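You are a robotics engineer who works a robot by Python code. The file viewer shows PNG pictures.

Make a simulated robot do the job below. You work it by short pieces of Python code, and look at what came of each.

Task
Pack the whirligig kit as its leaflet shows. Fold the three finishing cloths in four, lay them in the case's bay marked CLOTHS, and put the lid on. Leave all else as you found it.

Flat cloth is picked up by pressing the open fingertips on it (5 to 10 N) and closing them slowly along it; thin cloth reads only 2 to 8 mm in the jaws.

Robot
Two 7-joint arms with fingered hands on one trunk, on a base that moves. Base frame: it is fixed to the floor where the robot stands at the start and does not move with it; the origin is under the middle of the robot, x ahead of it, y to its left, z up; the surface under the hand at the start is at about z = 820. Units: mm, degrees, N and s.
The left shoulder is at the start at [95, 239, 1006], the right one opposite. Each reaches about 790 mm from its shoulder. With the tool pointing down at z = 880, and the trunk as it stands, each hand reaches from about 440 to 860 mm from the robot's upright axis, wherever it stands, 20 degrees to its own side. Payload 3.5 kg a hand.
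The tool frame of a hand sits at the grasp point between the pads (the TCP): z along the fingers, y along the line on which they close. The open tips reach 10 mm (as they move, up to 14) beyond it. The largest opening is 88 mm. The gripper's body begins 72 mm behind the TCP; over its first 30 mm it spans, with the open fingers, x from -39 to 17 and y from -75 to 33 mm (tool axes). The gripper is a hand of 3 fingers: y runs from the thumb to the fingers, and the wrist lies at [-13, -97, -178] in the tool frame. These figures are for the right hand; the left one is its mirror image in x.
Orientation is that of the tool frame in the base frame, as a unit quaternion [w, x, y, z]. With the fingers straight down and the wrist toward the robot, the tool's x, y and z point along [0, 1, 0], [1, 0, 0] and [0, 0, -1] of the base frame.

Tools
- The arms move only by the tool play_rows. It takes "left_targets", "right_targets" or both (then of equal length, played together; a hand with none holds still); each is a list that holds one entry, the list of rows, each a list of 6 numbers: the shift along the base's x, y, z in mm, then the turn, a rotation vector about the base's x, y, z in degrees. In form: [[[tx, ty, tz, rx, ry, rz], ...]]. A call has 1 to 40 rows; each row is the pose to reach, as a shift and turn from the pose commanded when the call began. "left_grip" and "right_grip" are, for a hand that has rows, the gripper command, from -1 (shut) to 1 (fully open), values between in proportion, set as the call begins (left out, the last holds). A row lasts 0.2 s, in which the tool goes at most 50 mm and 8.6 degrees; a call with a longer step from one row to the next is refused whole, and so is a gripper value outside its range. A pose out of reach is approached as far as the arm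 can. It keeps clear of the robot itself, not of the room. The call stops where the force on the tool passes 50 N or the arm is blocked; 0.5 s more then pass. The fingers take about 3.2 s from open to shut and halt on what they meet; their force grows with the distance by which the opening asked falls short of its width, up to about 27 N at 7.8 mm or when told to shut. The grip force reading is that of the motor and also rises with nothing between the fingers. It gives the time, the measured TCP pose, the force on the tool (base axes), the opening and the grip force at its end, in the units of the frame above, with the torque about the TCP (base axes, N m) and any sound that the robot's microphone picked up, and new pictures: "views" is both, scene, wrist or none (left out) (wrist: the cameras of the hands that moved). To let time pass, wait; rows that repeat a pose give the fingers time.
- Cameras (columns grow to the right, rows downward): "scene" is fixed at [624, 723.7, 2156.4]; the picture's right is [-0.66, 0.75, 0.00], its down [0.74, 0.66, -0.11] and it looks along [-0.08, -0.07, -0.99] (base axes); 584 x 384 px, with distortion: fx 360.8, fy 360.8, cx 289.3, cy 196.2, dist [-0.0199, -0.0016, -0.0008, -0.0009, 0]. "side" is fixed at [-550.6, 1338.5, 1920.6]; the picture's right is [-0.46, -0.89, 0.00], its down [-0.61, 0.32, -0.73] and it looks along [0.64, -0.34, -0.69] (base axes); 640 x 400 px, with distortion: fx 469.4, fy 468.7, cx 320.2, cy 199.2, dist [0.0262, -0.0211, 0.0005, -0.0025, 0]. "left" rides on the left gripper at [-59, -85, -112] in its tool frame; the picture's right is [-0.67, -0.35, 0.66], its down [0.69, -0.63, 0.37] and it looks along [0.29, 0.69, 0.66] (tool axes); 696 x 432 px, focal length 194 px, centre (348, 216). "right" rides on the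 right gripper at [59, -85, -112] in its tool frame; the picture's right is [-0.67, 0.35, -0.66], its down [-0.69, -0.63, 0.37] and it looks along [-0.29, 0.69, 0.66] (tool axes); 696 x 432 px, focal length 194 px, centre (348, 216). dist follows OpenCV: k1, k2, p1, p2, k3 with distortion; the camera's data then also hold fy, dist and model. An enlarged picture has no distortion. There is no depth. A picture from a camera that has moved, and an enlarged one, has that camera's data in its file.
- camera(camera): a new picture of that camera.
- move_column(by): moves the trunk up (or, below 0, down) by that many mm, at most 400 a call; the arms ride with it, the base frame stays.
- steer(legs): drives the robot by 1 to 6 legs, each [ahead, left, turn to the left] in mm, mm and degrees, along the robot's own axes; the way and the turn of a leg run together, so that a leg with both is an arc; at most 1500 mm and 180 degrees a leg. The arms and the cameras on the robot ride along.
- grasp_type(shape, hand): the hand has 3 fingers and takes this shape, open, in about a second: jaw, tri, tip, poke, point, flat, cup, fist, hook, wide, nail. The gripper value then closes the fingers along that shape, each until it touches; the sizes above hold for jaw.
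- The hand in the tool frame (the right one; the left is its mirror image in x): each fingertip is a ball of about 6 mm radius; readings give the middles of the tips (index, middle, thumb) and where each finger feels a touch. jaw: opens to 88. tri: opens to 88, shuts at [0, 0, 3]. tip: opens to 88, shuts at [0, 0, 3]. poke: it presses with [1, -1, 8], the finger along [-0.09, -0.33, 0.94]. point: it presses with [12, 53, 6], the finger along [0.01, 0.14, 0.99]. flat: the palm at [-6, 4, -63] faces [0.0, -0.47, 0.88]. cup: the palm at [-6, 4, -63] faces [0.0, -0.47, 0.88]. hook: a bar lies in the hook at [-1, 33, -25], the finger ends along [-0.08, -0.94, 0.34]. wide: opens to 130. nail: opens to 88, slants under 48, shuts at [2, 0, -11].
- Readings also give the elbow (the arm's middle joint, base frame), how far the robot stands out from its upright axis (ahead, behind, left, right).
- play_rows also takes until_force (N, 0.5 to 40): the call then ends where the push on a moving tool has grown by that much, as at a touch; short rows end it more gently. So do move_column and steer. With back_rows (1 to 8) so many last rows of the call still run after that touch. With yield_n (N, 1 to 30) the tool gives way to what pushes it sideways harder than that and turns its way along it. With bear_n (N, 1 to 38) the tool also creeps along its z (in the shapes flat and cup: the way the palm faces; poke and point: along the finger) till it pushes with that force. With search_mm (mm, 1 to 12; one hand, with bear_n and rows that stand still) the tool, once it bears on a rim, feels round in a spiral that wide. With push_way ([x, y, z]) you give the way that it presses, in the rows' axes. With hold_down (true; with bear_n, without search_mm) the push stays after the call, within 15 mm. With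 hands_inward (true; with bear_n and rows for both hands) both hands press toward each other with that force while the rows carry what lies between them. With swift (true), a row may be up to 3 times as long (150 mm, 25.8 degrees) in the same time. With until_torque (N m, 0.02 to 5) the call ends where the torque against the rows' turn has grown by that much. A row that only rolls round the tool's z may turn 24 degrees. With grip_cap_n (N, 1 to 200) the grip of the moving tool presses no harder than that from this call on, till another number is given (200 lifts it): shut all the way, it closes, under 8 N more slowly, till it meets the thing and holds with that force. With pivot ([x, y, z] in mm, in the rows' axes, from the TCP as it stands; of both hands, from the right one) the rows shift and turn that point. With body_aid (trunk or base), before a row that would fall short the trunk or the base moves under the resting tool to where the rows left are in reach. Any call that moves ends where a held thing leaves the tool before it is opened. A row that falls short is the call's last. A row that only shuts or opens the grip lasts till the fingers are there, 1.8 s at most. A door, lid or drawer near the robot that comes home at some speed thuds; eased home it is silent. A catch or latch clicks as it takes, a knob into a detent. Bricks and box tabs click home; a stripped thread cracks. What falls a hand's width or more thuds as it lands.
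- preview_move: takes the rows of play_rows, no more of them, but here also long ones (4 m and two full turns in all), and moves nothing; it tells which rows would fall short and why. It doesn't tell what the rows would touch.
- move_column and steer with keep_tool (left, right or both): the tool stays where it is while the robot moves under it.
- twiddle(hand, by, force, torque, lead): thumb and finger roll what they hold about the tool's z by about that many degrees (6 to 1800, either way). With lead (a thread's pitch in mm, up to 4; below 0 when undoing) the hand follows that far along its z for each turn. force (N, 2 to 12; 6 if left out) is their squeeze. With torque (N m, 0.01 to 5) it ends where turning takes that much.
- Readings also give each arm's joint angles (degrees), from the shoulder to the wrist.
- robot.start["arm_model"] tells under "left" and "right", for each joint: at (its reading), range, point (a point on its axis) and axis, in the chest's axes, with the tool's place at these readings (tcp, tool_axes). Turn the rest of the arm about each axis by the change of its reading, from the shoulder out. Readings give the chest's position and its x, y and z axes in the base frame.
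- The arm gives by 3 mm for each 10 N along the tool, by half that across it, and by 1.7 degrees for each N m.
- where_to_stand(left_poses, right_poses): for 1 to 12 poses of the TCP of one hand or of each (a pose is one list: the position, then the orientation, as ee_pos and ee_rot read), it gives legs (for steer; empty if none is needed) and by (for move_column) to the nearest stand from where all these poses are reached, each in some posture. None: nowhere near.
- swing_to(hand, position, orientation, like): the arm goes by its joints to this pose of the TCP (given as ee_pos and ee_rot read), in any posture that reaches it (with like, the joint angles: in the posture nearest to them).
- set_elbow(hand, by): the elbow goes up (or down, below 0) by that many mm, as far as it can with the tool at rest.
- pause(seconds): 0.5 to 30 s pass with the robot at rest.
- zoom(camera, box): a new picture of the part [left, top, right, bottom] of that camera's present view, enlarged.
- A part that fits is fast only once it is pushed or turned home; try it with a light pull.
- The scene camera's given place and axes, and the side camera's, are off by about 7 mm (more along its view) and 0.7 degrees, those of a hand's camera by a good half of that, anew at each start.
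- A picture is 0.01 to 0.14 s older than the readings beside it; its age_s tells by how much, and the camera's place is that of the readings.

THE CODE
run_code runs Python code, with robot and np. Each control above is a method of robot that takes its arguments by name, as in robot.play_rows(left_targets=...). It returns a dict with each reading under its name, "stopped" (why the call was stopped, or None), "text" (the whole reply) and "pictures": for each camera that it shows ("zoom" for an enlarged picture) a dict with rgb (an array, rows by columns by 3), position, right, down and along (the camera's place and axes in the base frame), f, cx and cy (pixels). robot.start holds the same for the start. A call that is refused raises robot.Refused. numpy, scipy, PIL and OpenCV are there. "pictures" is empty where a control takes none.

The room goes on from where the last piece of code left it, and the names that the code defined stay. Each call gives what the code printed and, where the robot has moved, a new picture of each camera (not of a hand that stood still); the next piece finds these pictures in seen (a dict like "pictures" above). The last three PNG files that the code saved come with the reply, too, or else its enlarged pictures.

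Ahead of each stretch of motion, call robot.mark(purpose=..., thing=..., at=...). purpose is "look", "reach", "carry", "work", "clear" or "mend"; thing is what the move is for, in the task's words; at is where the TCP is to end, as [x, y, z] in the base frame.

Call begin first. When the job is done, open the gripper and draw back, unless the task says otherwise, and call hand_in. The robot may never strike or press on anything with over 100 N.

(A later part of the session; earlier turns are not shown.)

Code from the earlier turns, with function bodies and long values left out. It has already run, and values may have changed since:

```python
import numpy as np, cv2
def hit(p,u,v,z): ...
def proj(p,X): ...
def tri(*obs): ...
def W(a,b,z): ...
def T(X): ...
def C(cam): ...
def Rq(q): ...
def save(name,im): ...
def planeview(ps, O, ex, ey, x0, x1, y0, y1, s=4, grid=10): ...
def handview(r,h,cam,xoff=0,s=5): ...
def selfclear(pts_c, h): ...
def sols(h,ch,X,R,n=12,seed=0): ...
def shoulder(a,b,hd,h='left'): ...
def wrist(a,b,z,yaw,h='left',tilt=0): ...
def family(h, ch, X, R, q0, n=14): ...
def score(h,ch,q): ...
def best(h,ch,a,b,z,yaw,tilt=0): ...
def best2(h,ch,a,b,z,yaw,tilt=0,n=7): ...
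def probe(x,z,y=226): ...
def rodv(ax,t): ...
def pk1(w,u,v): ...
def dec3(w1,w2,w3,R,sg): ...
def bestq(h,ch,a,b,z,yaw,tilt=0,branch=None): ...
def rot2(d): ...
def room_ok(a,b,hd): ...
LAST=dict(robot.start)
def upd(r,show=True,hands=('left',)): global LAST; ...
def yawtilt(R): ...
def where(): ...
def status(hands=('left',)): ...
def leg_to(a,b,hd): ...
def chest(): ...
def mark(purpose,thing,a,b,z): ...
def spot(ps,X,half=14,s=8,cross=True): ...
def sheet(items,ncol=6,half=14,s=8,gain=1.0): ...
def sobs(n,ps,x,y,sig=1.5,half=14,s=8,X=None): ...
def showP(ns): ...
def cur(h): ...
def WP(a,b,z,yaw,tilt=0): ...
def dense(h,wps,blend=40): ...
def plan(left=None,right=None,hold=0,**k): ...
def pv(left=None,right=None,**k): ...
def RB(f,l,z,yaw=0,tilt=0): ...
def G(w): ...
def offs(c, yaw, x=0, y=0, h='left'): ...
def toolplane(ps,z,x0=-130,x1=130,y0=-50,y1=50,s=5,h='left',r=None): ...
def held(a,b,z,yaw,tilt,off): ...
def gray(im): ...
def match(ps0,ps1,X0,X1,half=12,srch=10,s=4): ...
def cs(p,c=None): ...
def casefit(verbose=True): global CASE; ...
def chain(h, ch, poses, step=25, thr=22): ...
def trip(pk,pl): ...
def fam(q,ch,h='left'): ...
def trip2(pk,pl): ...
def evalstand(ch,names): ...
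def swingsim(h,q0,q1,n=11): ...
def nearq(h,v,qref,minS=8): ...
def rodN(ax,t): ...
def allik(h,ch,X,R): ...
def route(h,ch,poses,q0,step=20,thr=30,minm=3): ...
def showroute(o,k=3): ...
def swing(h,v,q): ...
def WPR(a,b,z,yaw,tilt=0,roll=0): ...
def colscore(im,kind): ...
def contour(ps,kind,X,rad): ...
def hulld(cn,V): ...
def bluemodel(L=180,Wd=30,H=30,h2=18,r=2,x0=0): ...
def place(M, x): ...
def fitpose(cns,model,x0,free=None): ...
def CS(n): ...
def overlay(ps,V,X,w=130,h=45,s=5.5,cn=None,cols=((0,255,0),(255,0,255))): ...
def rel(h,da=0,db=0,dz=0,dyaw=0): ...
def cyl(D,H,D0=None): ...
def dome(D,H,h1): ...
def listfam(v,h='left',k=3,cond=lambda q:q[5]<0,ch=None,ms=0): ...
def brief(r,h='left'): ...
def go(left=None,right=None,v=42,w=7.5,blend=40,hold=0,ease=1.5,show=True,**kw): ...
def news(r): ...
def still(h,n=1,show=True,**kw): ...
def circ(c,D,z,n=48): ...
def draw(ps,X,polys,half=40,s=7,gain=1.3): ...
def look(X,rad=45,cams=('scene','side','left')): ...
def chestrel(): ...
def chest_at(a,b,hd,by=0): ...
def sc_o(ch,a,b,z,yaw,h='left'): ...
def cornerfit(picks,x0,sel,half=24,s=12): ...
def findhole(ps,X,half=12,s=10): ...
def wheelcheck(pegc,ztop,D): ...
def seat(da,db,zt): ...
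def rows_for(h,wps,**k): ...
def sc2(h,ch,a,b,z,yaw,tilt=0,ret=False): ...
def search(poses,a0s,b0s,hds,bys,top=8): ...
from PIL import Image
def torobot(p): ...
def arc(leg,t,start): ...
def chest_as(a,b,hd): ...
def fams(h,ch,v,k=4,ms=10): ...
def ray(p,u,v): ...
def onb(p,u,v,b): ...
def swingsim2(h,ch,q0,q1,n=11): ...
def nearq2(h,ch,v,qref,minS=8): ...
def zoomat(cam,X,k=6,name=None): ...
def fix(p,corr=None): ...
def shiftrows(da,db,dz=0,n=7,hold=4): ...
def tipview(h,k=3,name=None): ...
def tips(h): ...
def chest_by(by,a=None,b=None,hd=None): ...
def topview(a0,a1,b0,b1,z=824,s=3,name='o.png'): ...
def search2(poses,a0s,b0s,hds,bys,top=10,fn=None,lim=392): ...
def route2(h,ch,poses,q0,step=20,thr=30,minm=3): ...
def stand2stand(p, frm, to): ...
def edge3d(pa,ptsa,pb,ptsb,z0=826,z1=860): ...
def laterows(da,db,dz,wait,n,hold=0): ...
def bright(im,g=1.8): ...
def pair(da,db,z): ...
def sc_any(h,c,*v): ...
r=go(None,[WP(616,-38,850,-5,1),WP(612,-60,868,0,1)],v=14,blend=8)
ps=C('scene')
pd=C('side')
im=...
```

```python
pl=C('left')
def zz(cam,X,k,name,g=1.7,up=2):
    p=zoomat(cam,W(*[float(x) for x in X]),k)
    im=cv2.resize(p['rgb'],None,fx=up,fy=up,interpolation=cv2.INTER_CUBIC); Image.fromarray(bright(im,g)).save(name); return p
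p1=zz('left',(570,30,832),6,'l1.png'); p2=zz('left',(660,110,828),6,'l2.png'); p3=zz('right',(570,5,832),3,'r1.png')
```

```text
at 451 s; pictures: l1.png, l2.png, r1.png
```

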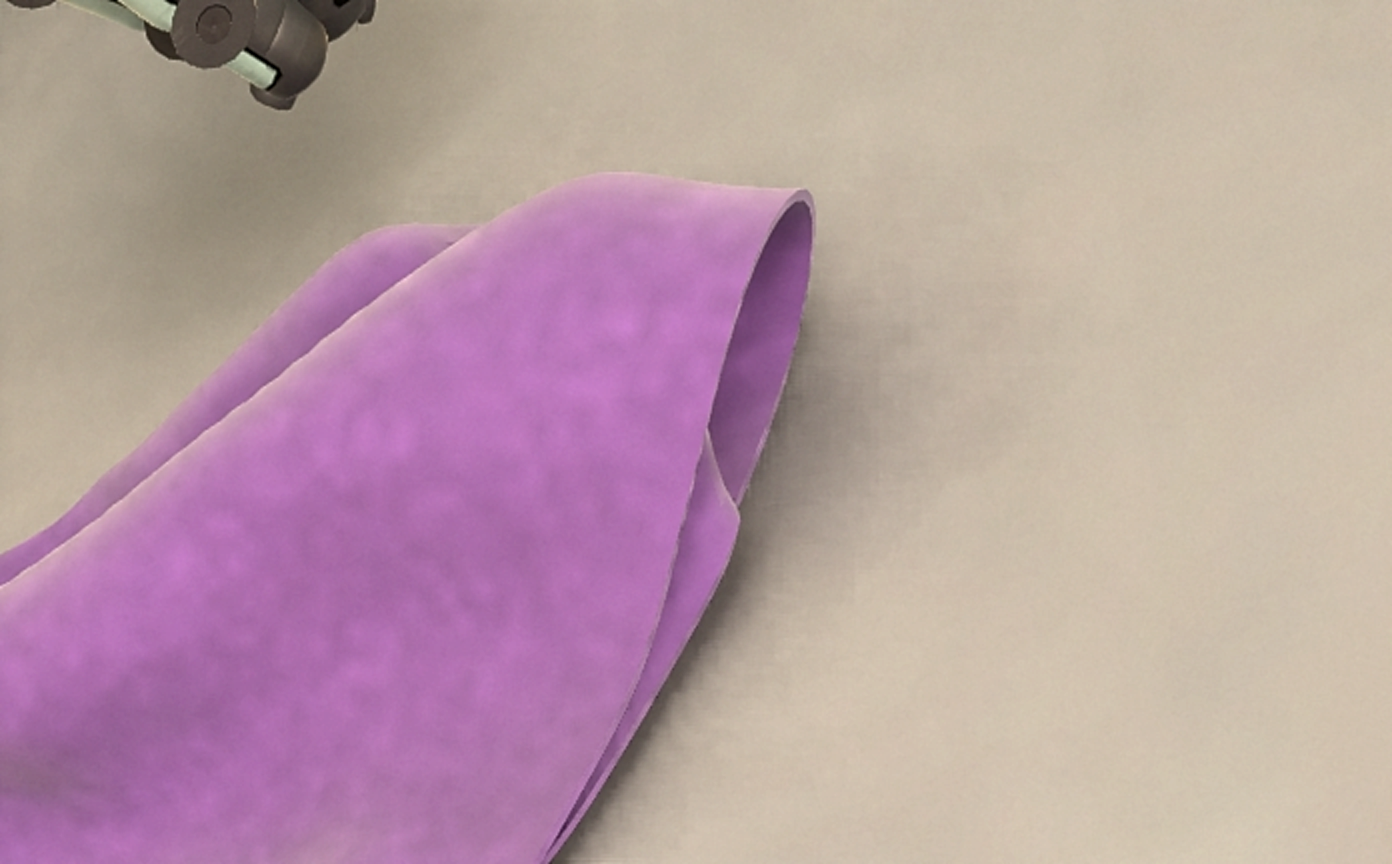

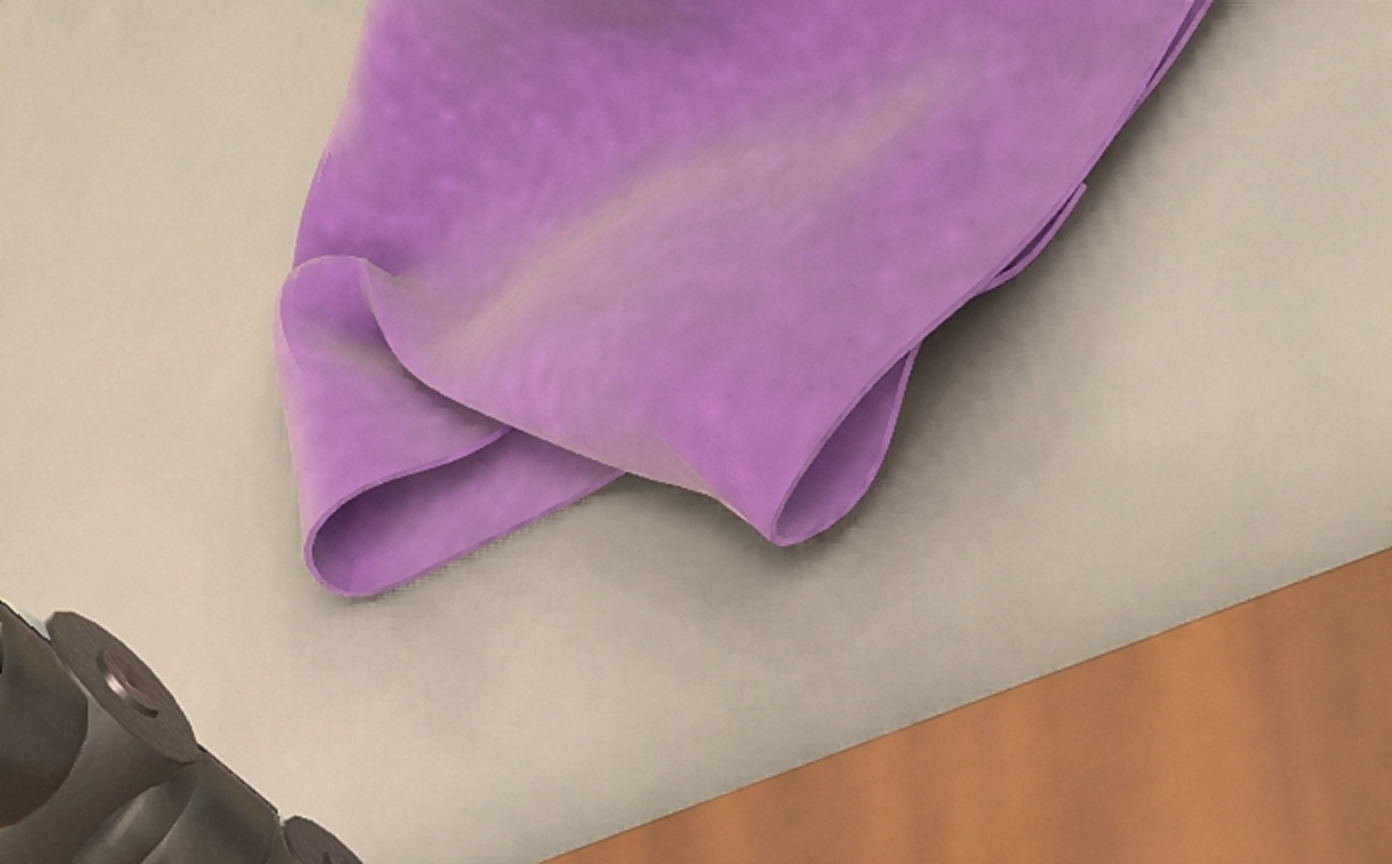

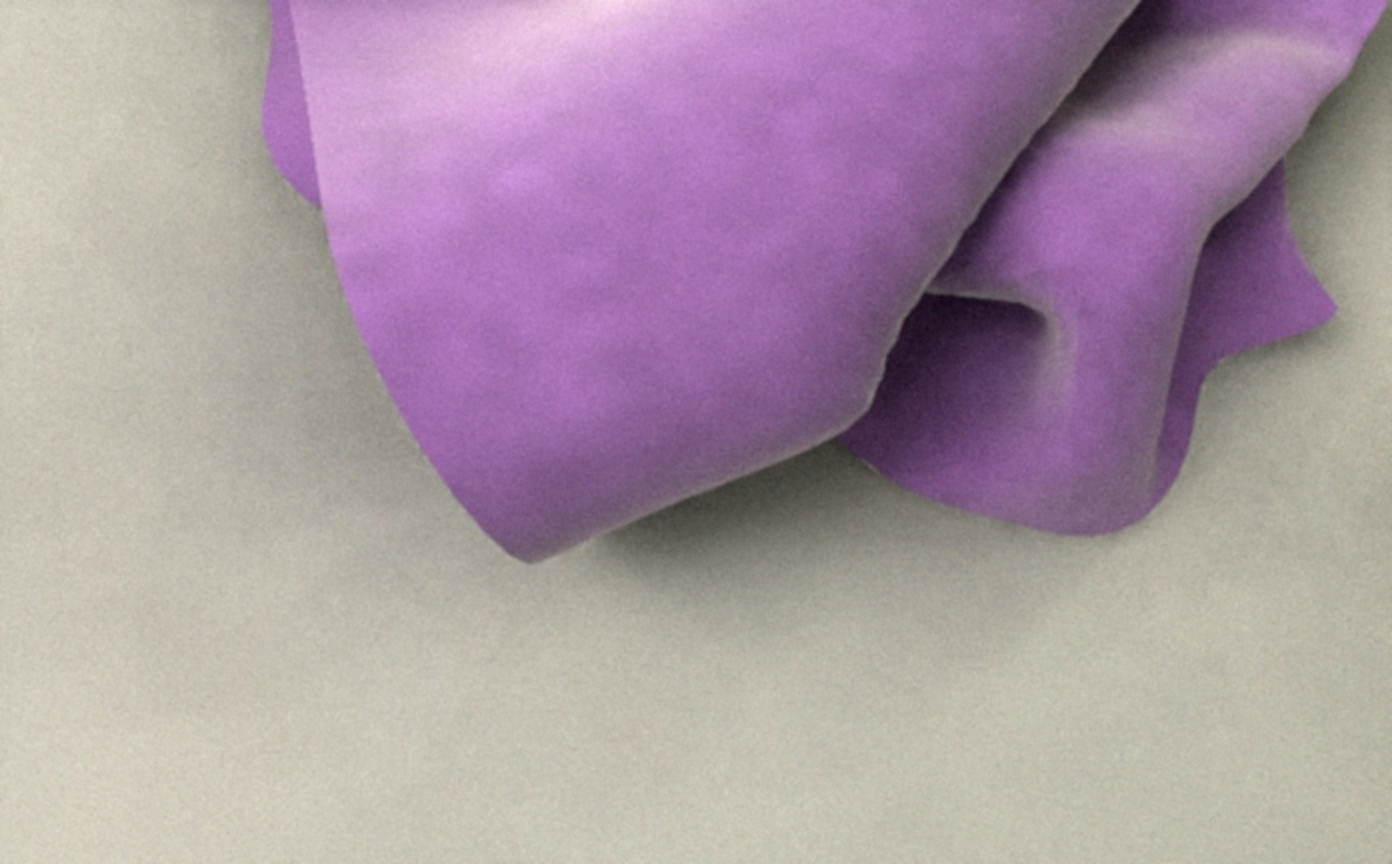

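```python
sB=zoomat('scene',W(620,60,830.),6,'s.png')
im=cv2.resize(sB['rgb'],None,fx=2,fy=2,interpolation=cv2.INTER_CUBIC); Image.fromarray(bright(im,1.7)).save('s.png')
# L apex: left cam & right cam
X,e=tri((p1,812/2,197/2),(p3,531/2,563/2)); print('L',T(X),e)
for z in (825,835,845,855): print(z,'B',T(hit(p2,782/2,545/2,z)),'Btop',T(hit(p2,772/2,525/2,z)),'E',T(hit(p2,312/2,560/2,z)),'corner',T(hit(p2,1085/2,186/2,z)))
for nm,X in (('B',(645,133,824)),('L',(548,5,824)),('E',(730,110,824))): print(nm,proj(sB,W(*[float(x) for x in X]))*2 if isinstance(proj(sB,W(*[float(x) for x in X])),np.ndarray) else np.array(proj(sB,W(*[float(x) for x in X])))*2)
ch=chest()
for yaw in (-70,-85,-100,-115,-127): print('L',yaw,[np.round(x) for x in sc_any('left',ch,640,120,828,yaw,0) if x is not None])
for yaw in (30,45,53,70,90): print('R',yaw,[np.round(x) for x in sc_any('right',ch,562,8,828,yaw,0) if x is not None])
```

```text
L [553.1   6.  836.1] [0.3, 0.3]
825 B [648.1 131.4 825. ] Btop [649.8 127.6 825. ] E [738.5 101.1 825. ] corner [604.2  93.  825. ]
835 B [641.5 139.5 835. ] Btop [643.1 135.9 835. ] E [727.8 110.5 835. ] corner [599.6 102.9 835. ]
845 B [634.9 147.6 845. ] Btop [636.4 144.2 845. ] E [717.1 120.  845. ] corner [595.  112.7 845. ]
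855 B [628.3 155.7 855. ] Btop [629.8 152.4 855. ] E [706.4 129.5 855. ] corner [590.4 122.5 855. ]
B [774.2 543.8]
L [514.9 124.7]
E [605.7 766.6]
L -70 [np.float64(63.0), array([ 79.,  40., -80.,  92.,  88., -47.,  16.]), array([ 509.,  472., 1075.])]
L -85 [np.float64(60.0), array([ 74.,  37., -69.,  85., 104., -58., -10.]), array([ 502.,  464., 1046.])]
L -100 [np.float64(52.0), array([ 67.,  29., -55.,  77., 111., -77., -26.]), array([ 493.,  440., 1009.])]
L -115 [np.float64(45.0), array([ 67.,  22., -46.,  67., 117., -95., -38.]), array([491., 407., 996.])]
L -127 [np.float64(40.0), array([  70.,   19.,  -47.,   59.,  124., -104.,  -47.]), array([ 497.,  384., 1006.])]
R 30 [np.float64(38.0), array([ 42.,  53., -47., 125.,  62., -81.,  61.]), array([ 341., -299.,  978.])]
R 45 [np.float64(45.0), array([ 42.,  54., -44., 121.,  71., -73.,  37.]), array([ 338., -304.,  982.])]
R 53 [np.float64(50.0), array([ 46.,  57., -48., 119.,  78., -66.,  26.]), array([ 346., -310., 1003.])]
R 70 [np.float64(62.0), array([ 52.,  59., -54., 113.,  94., -61.,  -0.]), array([ 362., -311., 1025.])]
R 90 [np.float64(53.0), array([ 49.,  51., -44., 105., 111., -80., -22.]), array([ 368., -288.,  993.])]
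at 451 s; pictures: s.png
```

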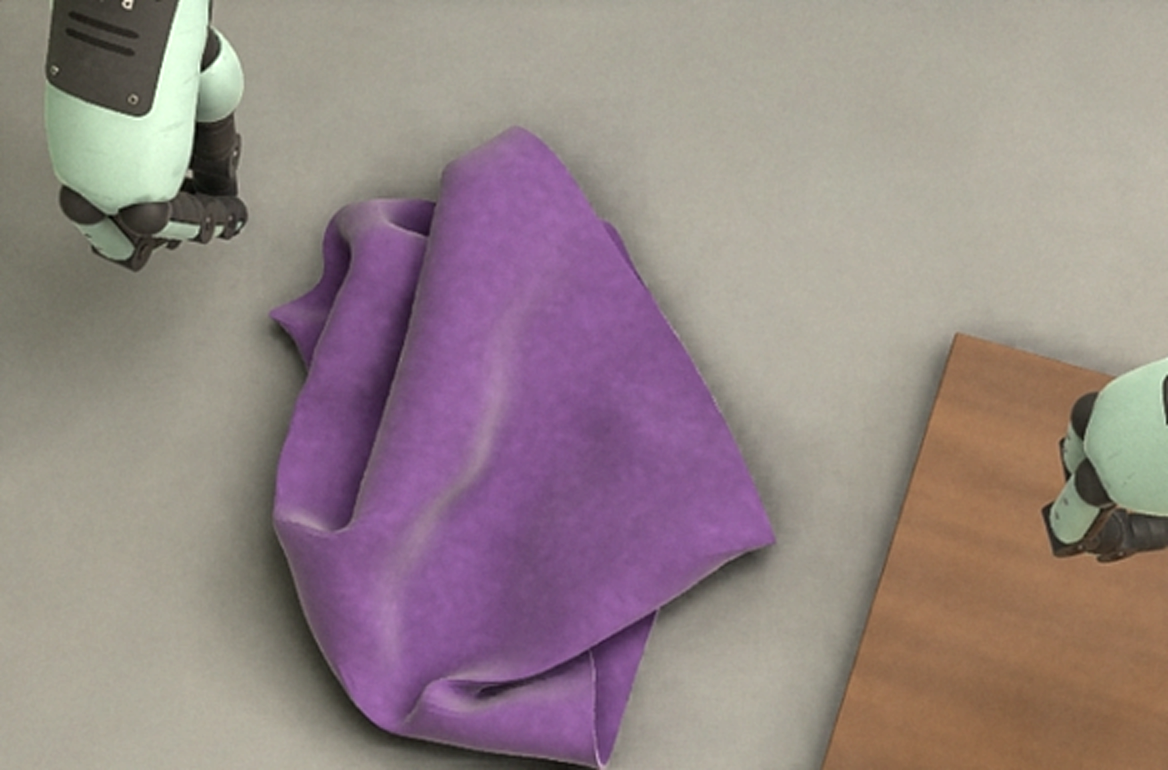

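```python
for nm,u in (('B',(782,545)),('Btop',(772,525))):
    X,e=tri((p2,u[0]/2,u[1]/2),(sB,773/2,542/2)); print(nm,T(X),e)
X,e=tri((p1,738/2,513/2),(sB,608/2,222/2)); print('inner',T(X),e)
X,e=tri((p1,738/2,513/2),(p3,263/2,135/2)); print('inner r',T(X),e)
for z in (822,826,832,838):
    print(z,'inner pts',T(hit(p1,738/2,513/2,z)),T(hit(p1,705/2,430/2,z)),'loop low',T(hit(p1,770/2,430/2,z)),'| right: inner',T(hit(p3,263/2,135/2,z)),T(hit(p3,320/2,208/2,z)),'roll low',T(hit(p3,840/2,442/2,z)),T(hit(p3,930/2,500/2,z)))
for z in (821,):
    print('E low edge',T(hit(p2,400/2,585/2,z)),T(hit(p2,625/2,472/2,z)),'B low',T(hit(p2,880/2,470/2,z)),T(hit(p2,918/2,350/2,z)),T(hit(p2,980/2,297/2,z)),T(hit(p2,1085/2,186/2,z)))
```

```text
B [645.6 133.9 828.6] [0.5, 0.5]
Btop [645.4 133.8 831.8] [0.5, 0.5]
inner [567.6  46.2 829.9] [0.7, 0.7]
inner r [567.9  47.2 831.5] [1.3, 1.3]
822 inner pts [569.5  35.9 822. ] [572.6  17.8 822. ] loop low [564.6  24.3 822. ] | right: inner [571.9  50.7 822. ] [569.7  42.7 822. ] roll low [580.5  -5.9 822. ] [581.3 -17.7 822. ]
826 inner pts [568.3  40.8 826. ] [571.4  23.1 826. ] loop low [563.5  29.4 826. ] | right: inner [570.8  49.3 826. ] [568.6  41.5 826. ] roll low [579.2  -5.8 826. ] [580.  -17.2 826. ]
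832 inner pts [566.5  48.2 832. ] [569.5  30.9 832. ] loop low [561.8  37.  832. ] | right: inner [569.1  47.2 832. ] [567.1  39.8 832. ] roll low [577.2  -5.5 832. ] [577.9 -16.5 832. ]
838 inner pts [564.7  55.5 838. ] [567.6  38.7 838. ] loop low [560.1  44.7 838. ] | right: inner [567.5  45.1 838. ] [565.5  38.  838. ] roll low [575.2  -5.3 838. ] [575.9 -15.8 838. ]
E low edge [721.9 109.6 821. ] [678.5 105.2 821. ] B low [635.8 121.9 821. ] [630.3 104.7 821. ] [621.1 100.1 821. ] [606.1  89.1 821. ]
at 451 s; pictures: none, as the robot has not moved
```

```python
L1=[WP(651.6,129.9,890,-105),WP(651.6,129.9,838,-105)]
R1=[WP(575,-35,885,20),WP(549.4,-7.3,875,35),WP(549.4,-7.3,838,35)]
pv(L1,R1)
```

```text
10 rows: every row is in reach
at 451 s; pictures: scene, side
```

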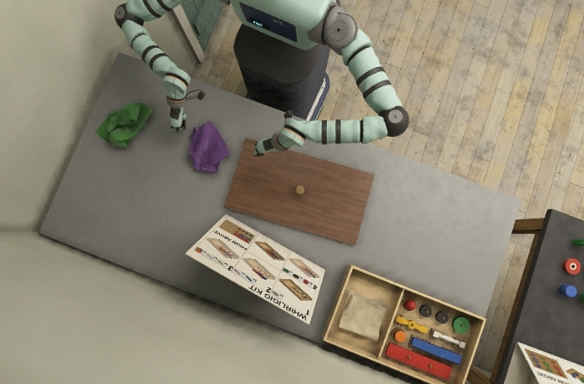

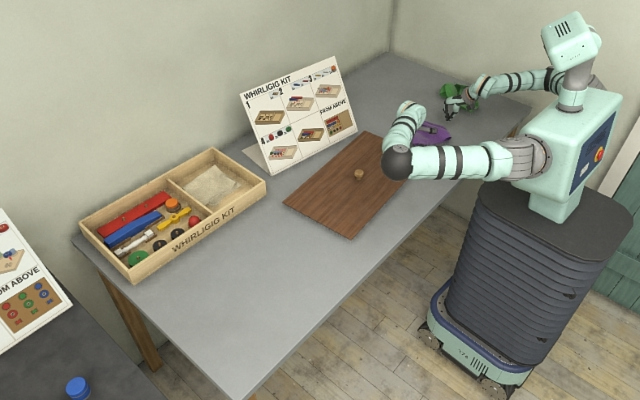

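```python
L1=[WP(651.6,129.9,895,-105),WP(651.6,129.9,852,-105)]
R1=[WP(575,-35,885,20),WP(549.4,-7.3,878,35),WP(549.4,-7.3,852,35)]
mark('mend','purple finishing cloth',600,61,852)
go(L1,R1,left_grip=G(33),right_grip=G(33),blend=25)
print(tips('left'),tips('right'))
for h in ('left','right'):
    p=tipview(h,3); Image.fromarray(bright(p['rgb'],1.6)).save(h+'.png')
```

```text
t 453.7 stopped: None base [132.1 159.9  -3.5] chest z 1132.4
  left [651.  129.7 852.4] yaw/tilt/roll (np.float64(-104.8), -0.1, -0.1) F [ 1.3 -1.8 -0.5] w 32.8 gf 0.0 q [ 77  34 -67  75 126 -73 -35] elbow [ 511.  448. 1061.]
  right [549.9  -7.2 852.3] yaw/tilt/roll (np.float64(35.1), -0.1, 0.1) F [-1.8 -0.9  0.1] w 31.1 gf 0.1 q [ 46  62 -49 130  68 -74  57] elbow [ 338. -324. 1024.]
[[640.4 109.3 849.2]
 [653.9 106.9 849.7]
 [657.4 152.2 849.8]] [[566.5  10.2 848. ]
 [573.1  -2.1 848.8]
 [531.1 -20.4 849.4]]
at 454 s; pictures: scene, right, left, side, left.png, right.png
```

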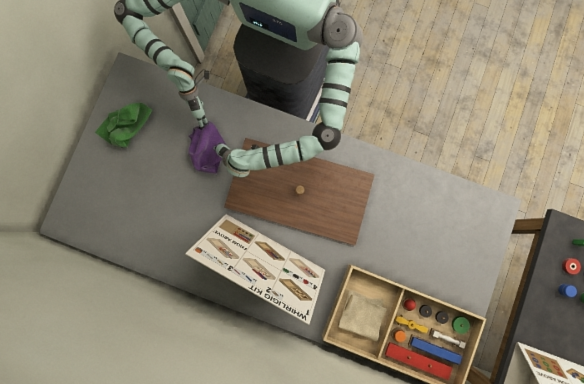

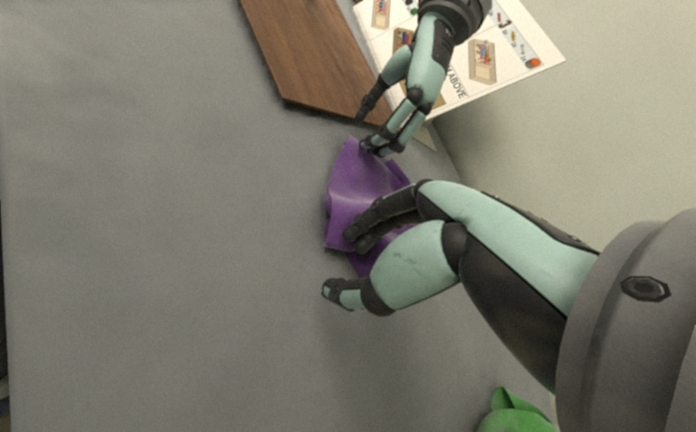

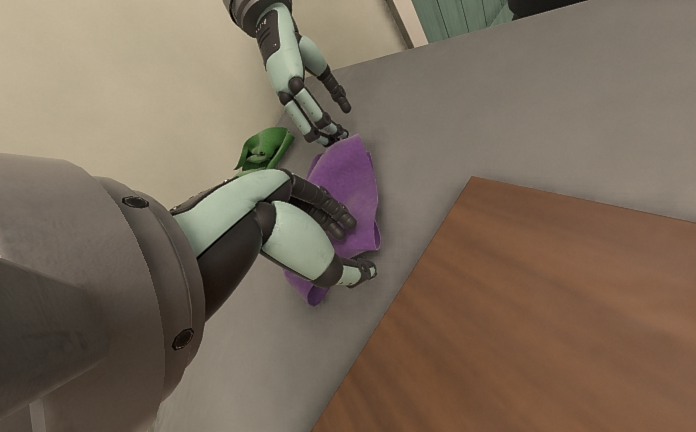

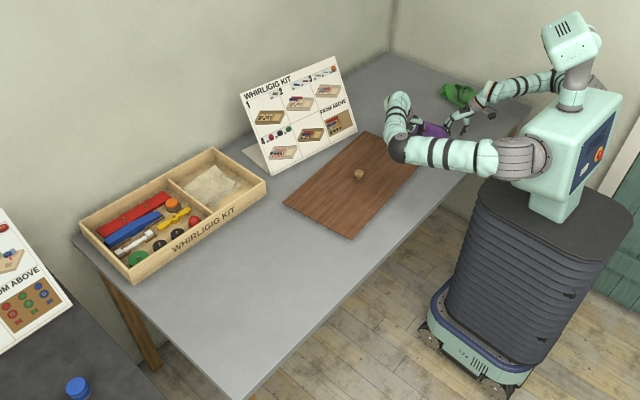

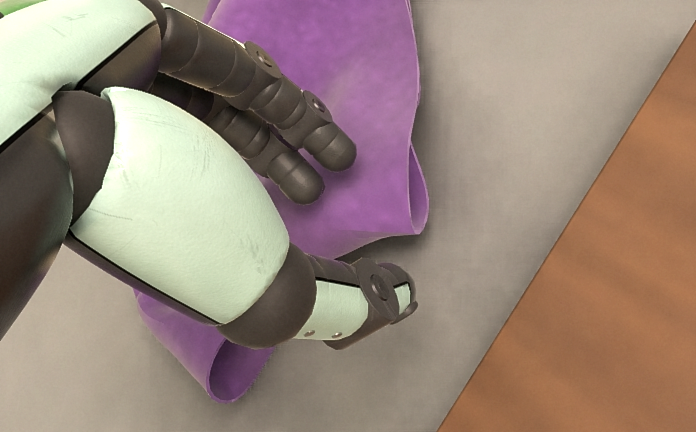

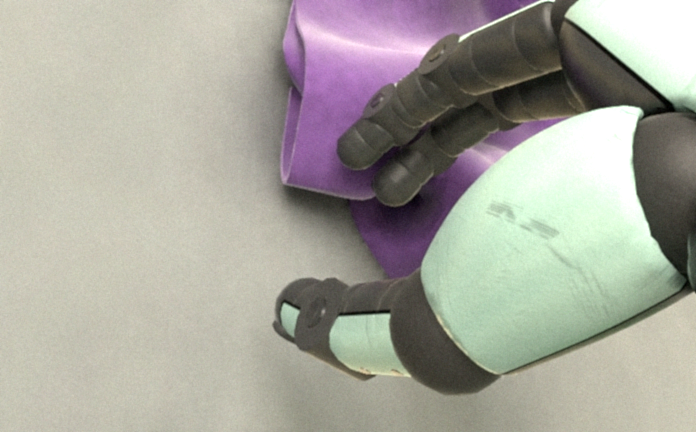

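```python
mark('work','purple finishing cloth',600,61,830)
go([WP(651.6,129.9,834,-105)],[WP(549,-2,846,35),WP(549,-2,834,35)],v=10,blend=5,show=False)
still(['left','right'],3,bear_n=7)
for h in ('left','right'):
    p=tipview(h,3); Image.fromarray(bright(p['rgb'],1.6)).save(h+'.png')
```

```text
t 456.2 stopped: None base [132.1 159.9  -3.5] chest z 1132.5
  left [651.8 130.3 832. ] yaw/tilt/roll (np.float64(-104.8), 0.3, -0.0) F [-2.  -1.6  7.6] w 33.3 gf 0.1 q [ 75  33 -67  72 124 -72 -38] elbow [ 508.  444. 1048.]
  right [549.2  -1.7 831.1] yaw/tilt/roll (np.float64(34.9), -0.0, 0.1) F [-1.1 -0.   4.4] w 32.8 gf 0.0 q [ 44  60 -50 128  63 -73  56] elbow [ 335. -318. 1008.]
at 456 s; pictures: scene, right, left, side, left.png, right.png
```

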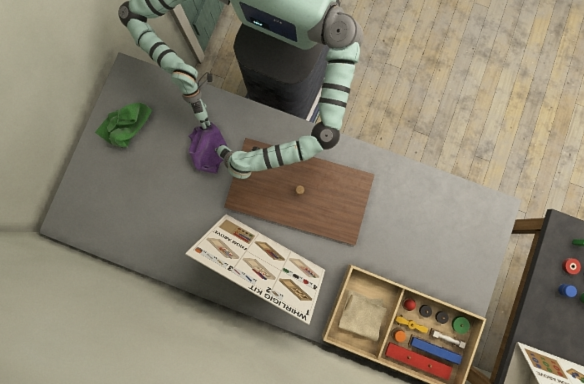

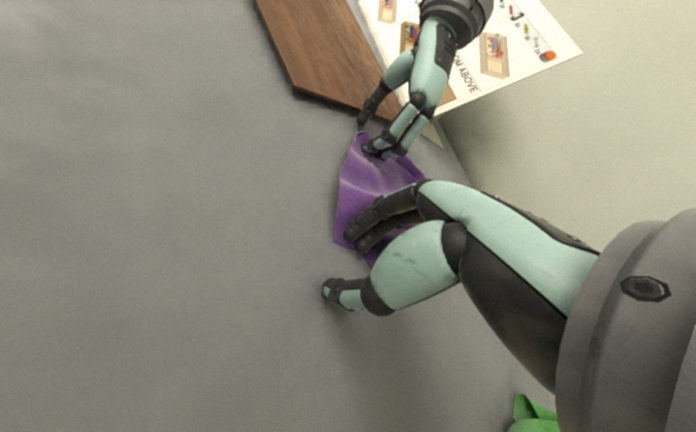

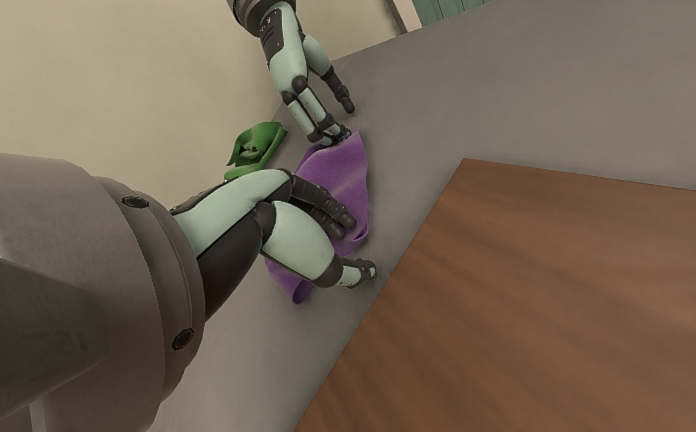

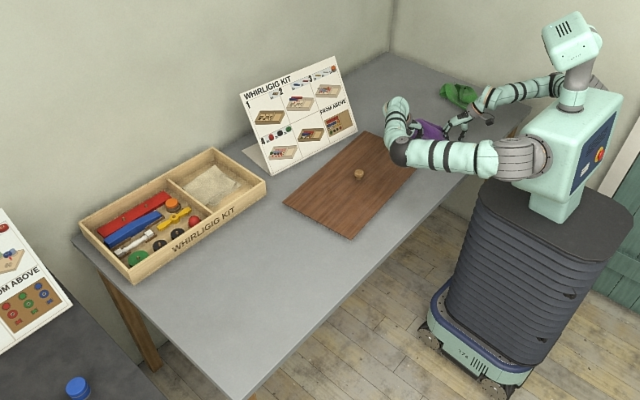

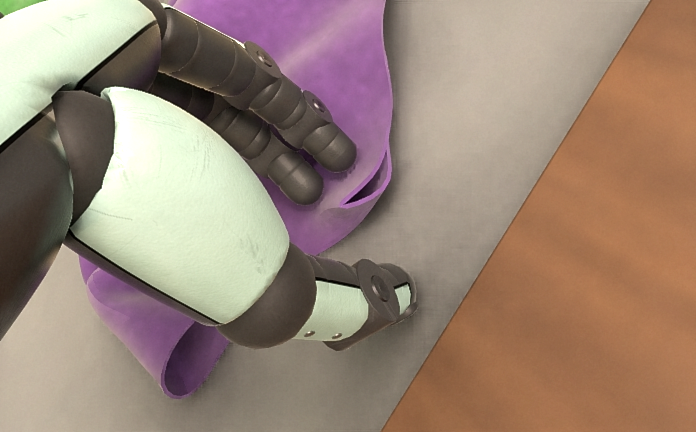

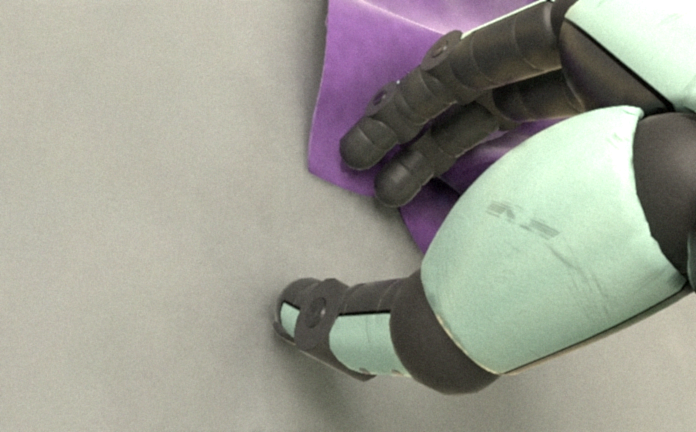

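```python
def close2(sl=None,sr=None,n=6,hold=4,bear=7,cap=7):
    kw={}
    if sl is not None: kw['left_targets']=shiftrows(sl[0],sl[1],0,n,hold); kw['left_grip']=-1
    if sr is not None: kw['right_targets']=shiftrows(sr[0],sr[1],0,n,hold); kw['right_grip']=-1
    r=robot.play_rows(bear_n=bear,grip_cap_n=cap,**kw); hs=[h for h,s in(('left',sl),('right',sr)) if s is not None]
    upd(r,True,hs); news(r)
    for h in hs: print(h,'tips',LAST[h+'_fingertips'])
    return r
close2((-3,-11),(10,7))
for h in ('left','right'):
    p=tipview(h,3); Image.fromarray(bright(p['rgb'],1.6)).save(h+'.png')
```

```text
t 458.5 stopped: None base [132.1 159.9  -3.5] chest z 1132.4
  left [648.1 118.8 832.4] yaw/tilt/roll (np.float64(-104.8), 0.1, -0.0) F [-1.2 -2.   5.7] w 0.0 gf 7.4 q [ 76  31 -67  72 123 -71 -36] elbow [ 509.  436. 1048.]
  right [559.    5.  831.2] yaw/tilt/roll (np.float64(35.0), -0.0, 0.1) F [ 0.1 -0.3  6.4] w 0.0 gf 6.8 q [ 46  58 -51 126  64 -73  56] elbow [ 344. -311. 1005.]
left tips [[-4.9, 2.2, 3.9], [9.7, 2.1, 2.8], [1.1, -8.1, 3.6]]
right tips [[4.8, 1.8, 2.5], [-8.9, -1.1, 4.1], [-0.9, -2.5, 3.3]]
at 459 s; pictures: scene, right, left, side, left.png, right.png
```

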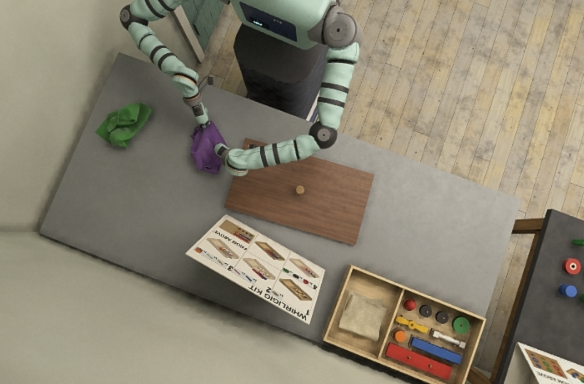

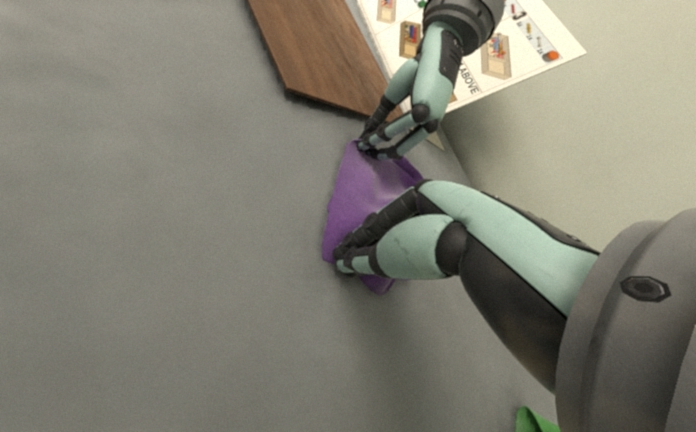

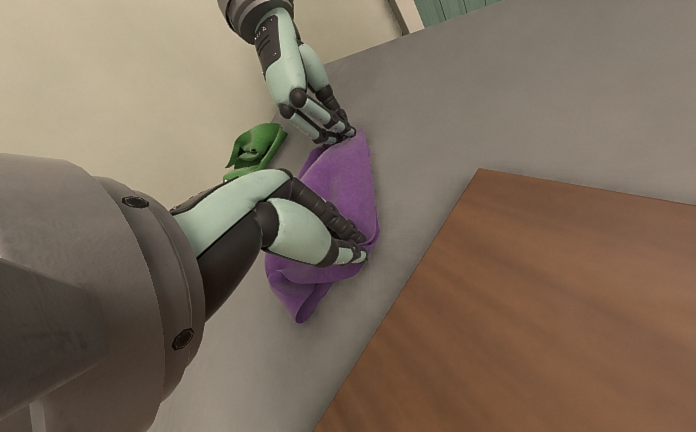

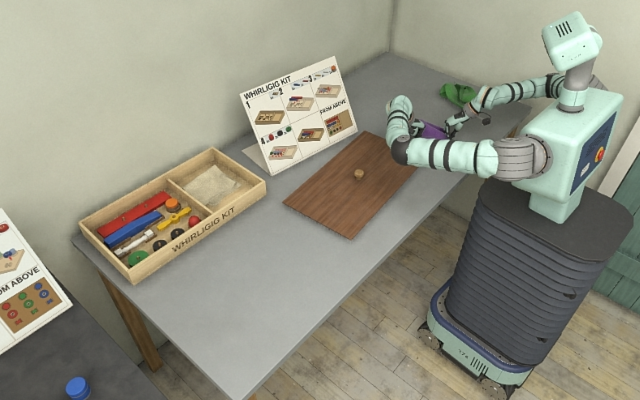

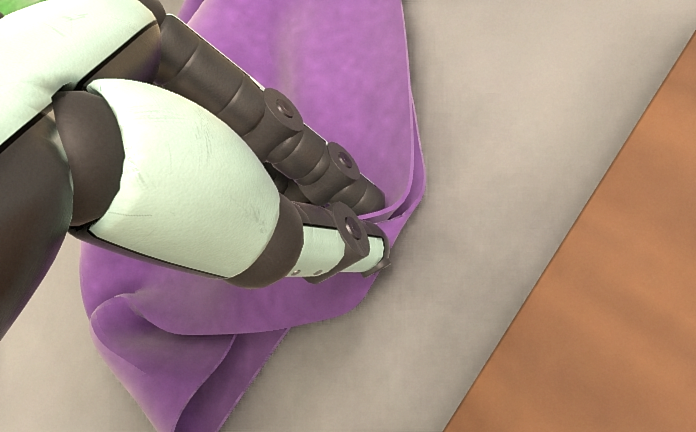

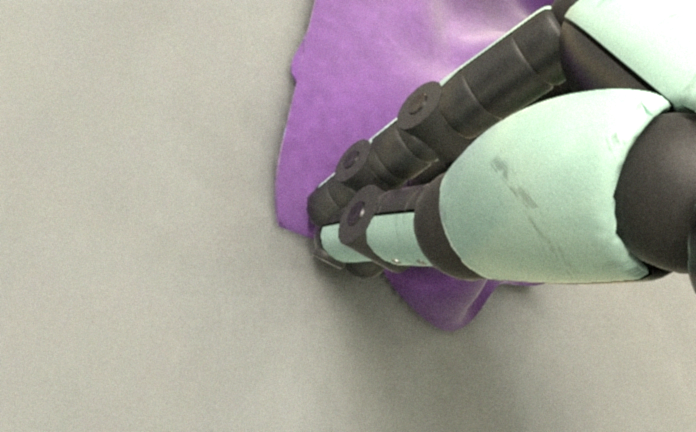

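```python
mark('mend','purple finishing cloth',600,60,890)
go([WP(642,110,892,-103)],[WP(556,2,885,37)],v=20)
for h in ('left','right'): print(LAST[h+'_fingertips'])
for h in ('left','right'):
    p=tipview(h,2); Image.fromarray(bright(p['rgb'],1.6)).save(h+'.png')
```

```text
t 460.1 stopped: None base [132.1 159.9  -3.5] chest z 1132.3
  left [642.7 111.1 888.5] yaw/tilt/roll (np.float64(-103.4), -0.2, -0.1) F [-0.6 -0.7 -2.5] w 0.0 gf 7.2 q [ 81  34 -66  78 125 -73 -27] elbow [ 516.  443. 1080.]
  right [556.1   1.7 881.7] yaw/tilt/roll (np.float64(36.9), -0.1, 0.2) F [ 1.  -0.7  0.1] w 0.0 gf 3.1 q [ 51  62 -48 130  74 -77  57] elbow [ 353. -321. 1040.]
[[-5.1, 2.1, 2.5], [9.2, 2.0, 3.0], [1.1, -8.1, 3.6]]
[[6.1, 4.5, 4.1], [-9.6, 2.1, 3.2], [-0.9, -3.9, 2.0]]
at 460 s; pictures: scene, right, left, side, left.png, right.png
```

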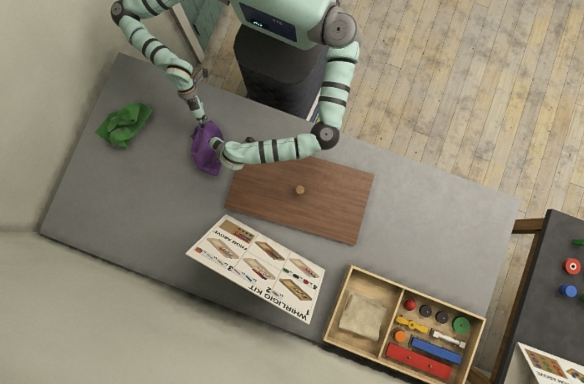

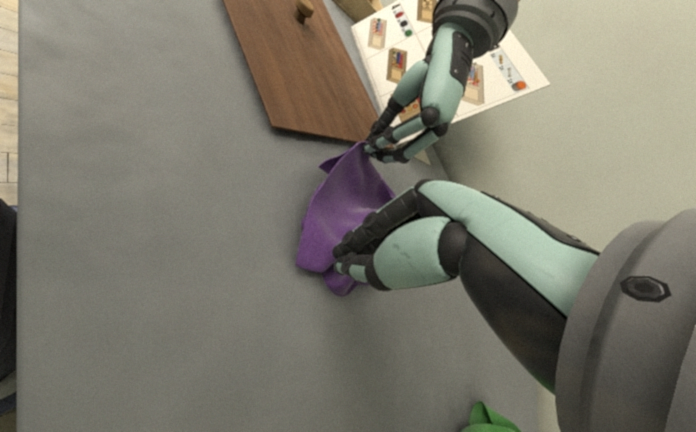

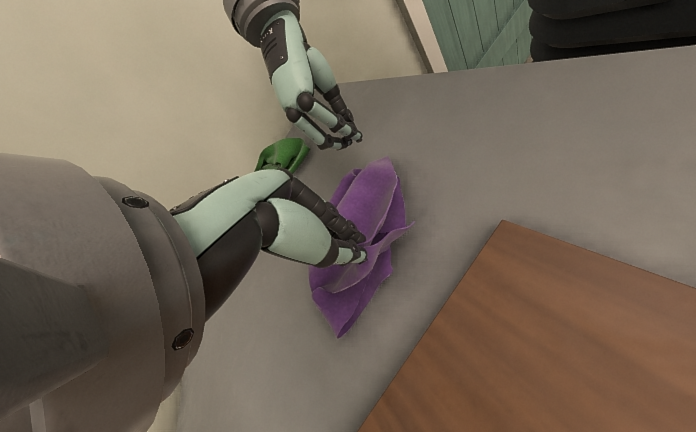

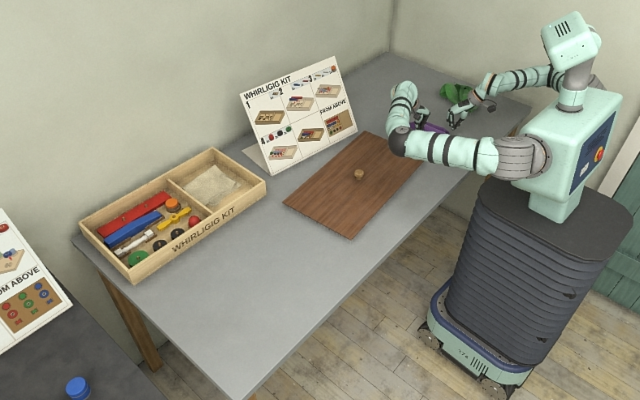

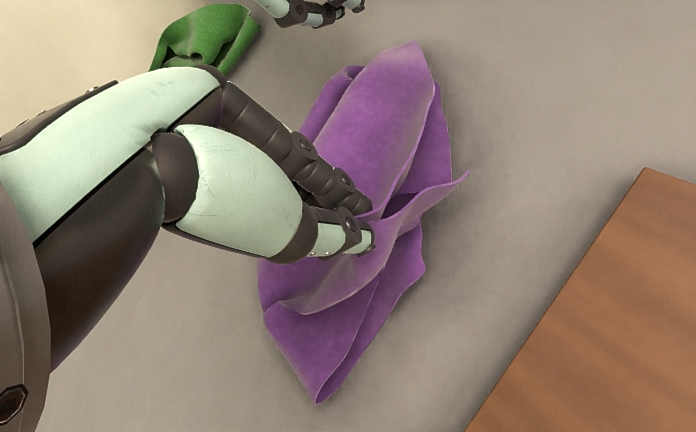

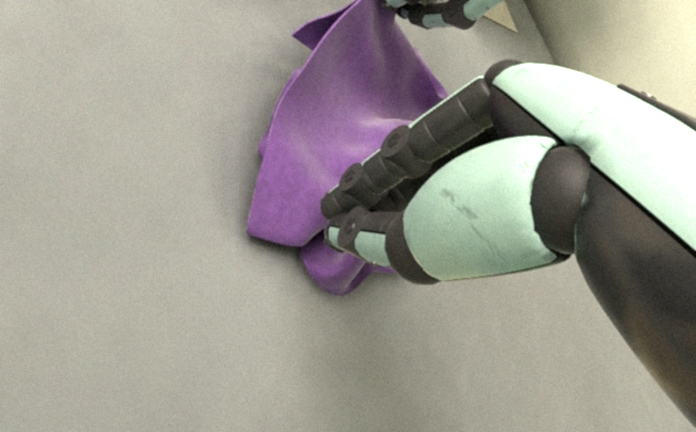

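```python
ch=chest()
for v in [(650,-30,1200,-75,30),(650,-30,1200,-60,30),(650,0,1200,-75,40),(650,0,1200,-75,15),(650,-30,1200,-90,30),(650,120,960,-90,0),(650,120,960,-90,20)]:
    print(v,[np.round(x) for x in sc_any('left',ch,*v) if x is not None])
for v in [(560,-170,960,50,0),(540,-130,960,50,0),(540,-130,960,70,0),(560,-120,1000,60,20)]:
    print(v,[np.round(x) for x in sc_any('right',ch,*v) if x is not None])
L1=[WP(645,60,1020,-90,12),WP(650,-20,1200,-75,30)]; R1=[WP(530,-60,920,45),WP(530,-140,950,60)]
pv(L1,R1)
```

```text
(650, -30, 1200, -75, 30) [np.float64(55.0), array([104.,  32., -55.,  80., 108., -51.,  14.]), array([ 524.,  392., 1203.])]
(650, -30, 1200, -60, 30) [np.float64(58.0), array([109.,  35., -62.,  89.,  85., -51.,  48.]), array([ 518.,  397., 1229.])]
(650, 0, 1200, -75, 40) [np.float64(61.0), array([ 95.,  38., -51.,  91., 101., -40.,  13.]), array([ 524.,  437., 1168.])]
(650, 0, 1200, -75, 15) [np.float64(50.0), array([105.,  27., -45.,  72., 114., -81.,  20.]), array([ 523.,  365., 1204.])]
(650, -30, 1200, -90, 30) [np.float64(43.0), array([ 97.,  20., -35.,  66., 120., -73.,  -5.]), array([ 527.,  346., 1155.])]
(650, 120, 960, -90, 0) [np.float64(53.0), array([ 72.,  30., -40.,  86., 111., -95.,   1.]), array([ 507.,  438., 1041.])]
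(650, 120, 960, -90, 20) [np.float64(52.0), array([ 60.,  31., -30.,  90., 112., -81., -15.]), array([477., 465., 990.])]
(560, -170, 960, 50, 0) [np.float64(47.0), array([ 27.,  64.,   2., 115., 117., -99.,  12.]), array([ 270., -354., 1012.])]
(540, -130, 960, 50, 0) [np.float64(41.0), array([  27.,   62.,    0.,  124.,  114., -100.,   21.]), array([ 273., -348., 1003.])]
(540, -130, 960, 70, 0) [np.float64(36.0), array([  33.,   66.,   -6.,  116.,  128., -100.,   -1.]), array([ 287., -354., 1027.])]
(560, -120, 1000, 60, 20) [np.float64(40.0), array([ 25.,  56.,  10., 117., 124., -91.,  -2.]), array([ 268., -336.,  976.])]
10 rows: every row is in reach
at 460 s; pictures: scene, side
```

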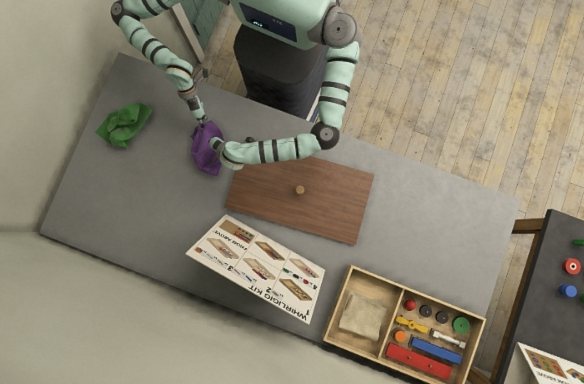

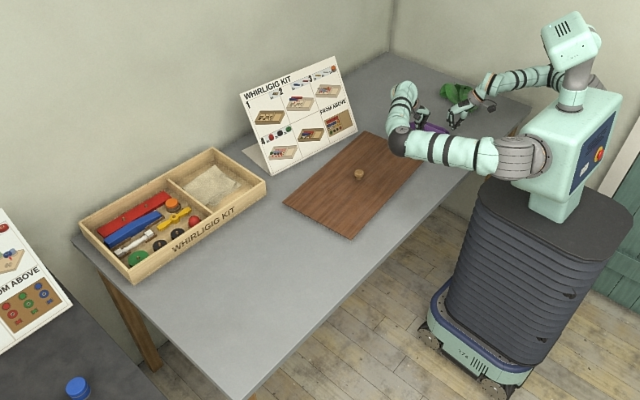

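```python
mark('mend','purple finishing cloth',650,-20,1200)
go(L1,R1,v=32,right_grip=G(42),hold=2)
print(LAST['left_fingertips'])
def shot(cam,X,k,name,g=1.6,up=1):
    p=zoomat(cam,W(*[float(x) for x in X]),k); im=p['rgb']
    if up!=1: im=cv2.resize(im,None,fx=up,fy=up,interpolation=cv2.INTER_CUBIC)
    Image.fromarray(bright(im,g)).save(name); return p
pa=shot('side',(650,-20,1020),3.5,'a.png',up=1.5); pb=shot('right',(650,-20,1000),1.5,'b.png',up=1.5); pc=shot('left',(650,-20,1000),2,'c.png',up=1.5)
```

```text
t 463.5 stopped: None base [132.1 159.9  -3.5] chest z 1132.0
  left [ 650.1  -21.  1200.3] yaw/tilt/roll (np.float64(-75.1), 30.2, 0.2) F [ 0.4 -1.2 -3. ] w 0.0 gf 7.0 q [106  35 -59  82 110 -47  14] elbow [ 519.  407. 1216.]
  right [ 530.2 -140.3  950.4] yaw/tilt/roll (np.float64(59.7), 0.2, -0.4) F [-1.3 -0.3 -0.4] w 42.3 gf 0.0 q [ 38  94 -30 122 125 -60 -12] elbow [ 245. -380. 1155.]
[[-4.3, 1.5, 3.8], [9.3, 0.1, 2.5], [1.9, -6.4, 2.8]]
at 466 s; pictures: scene, right, left, side, a.png, b.png, c.png
```

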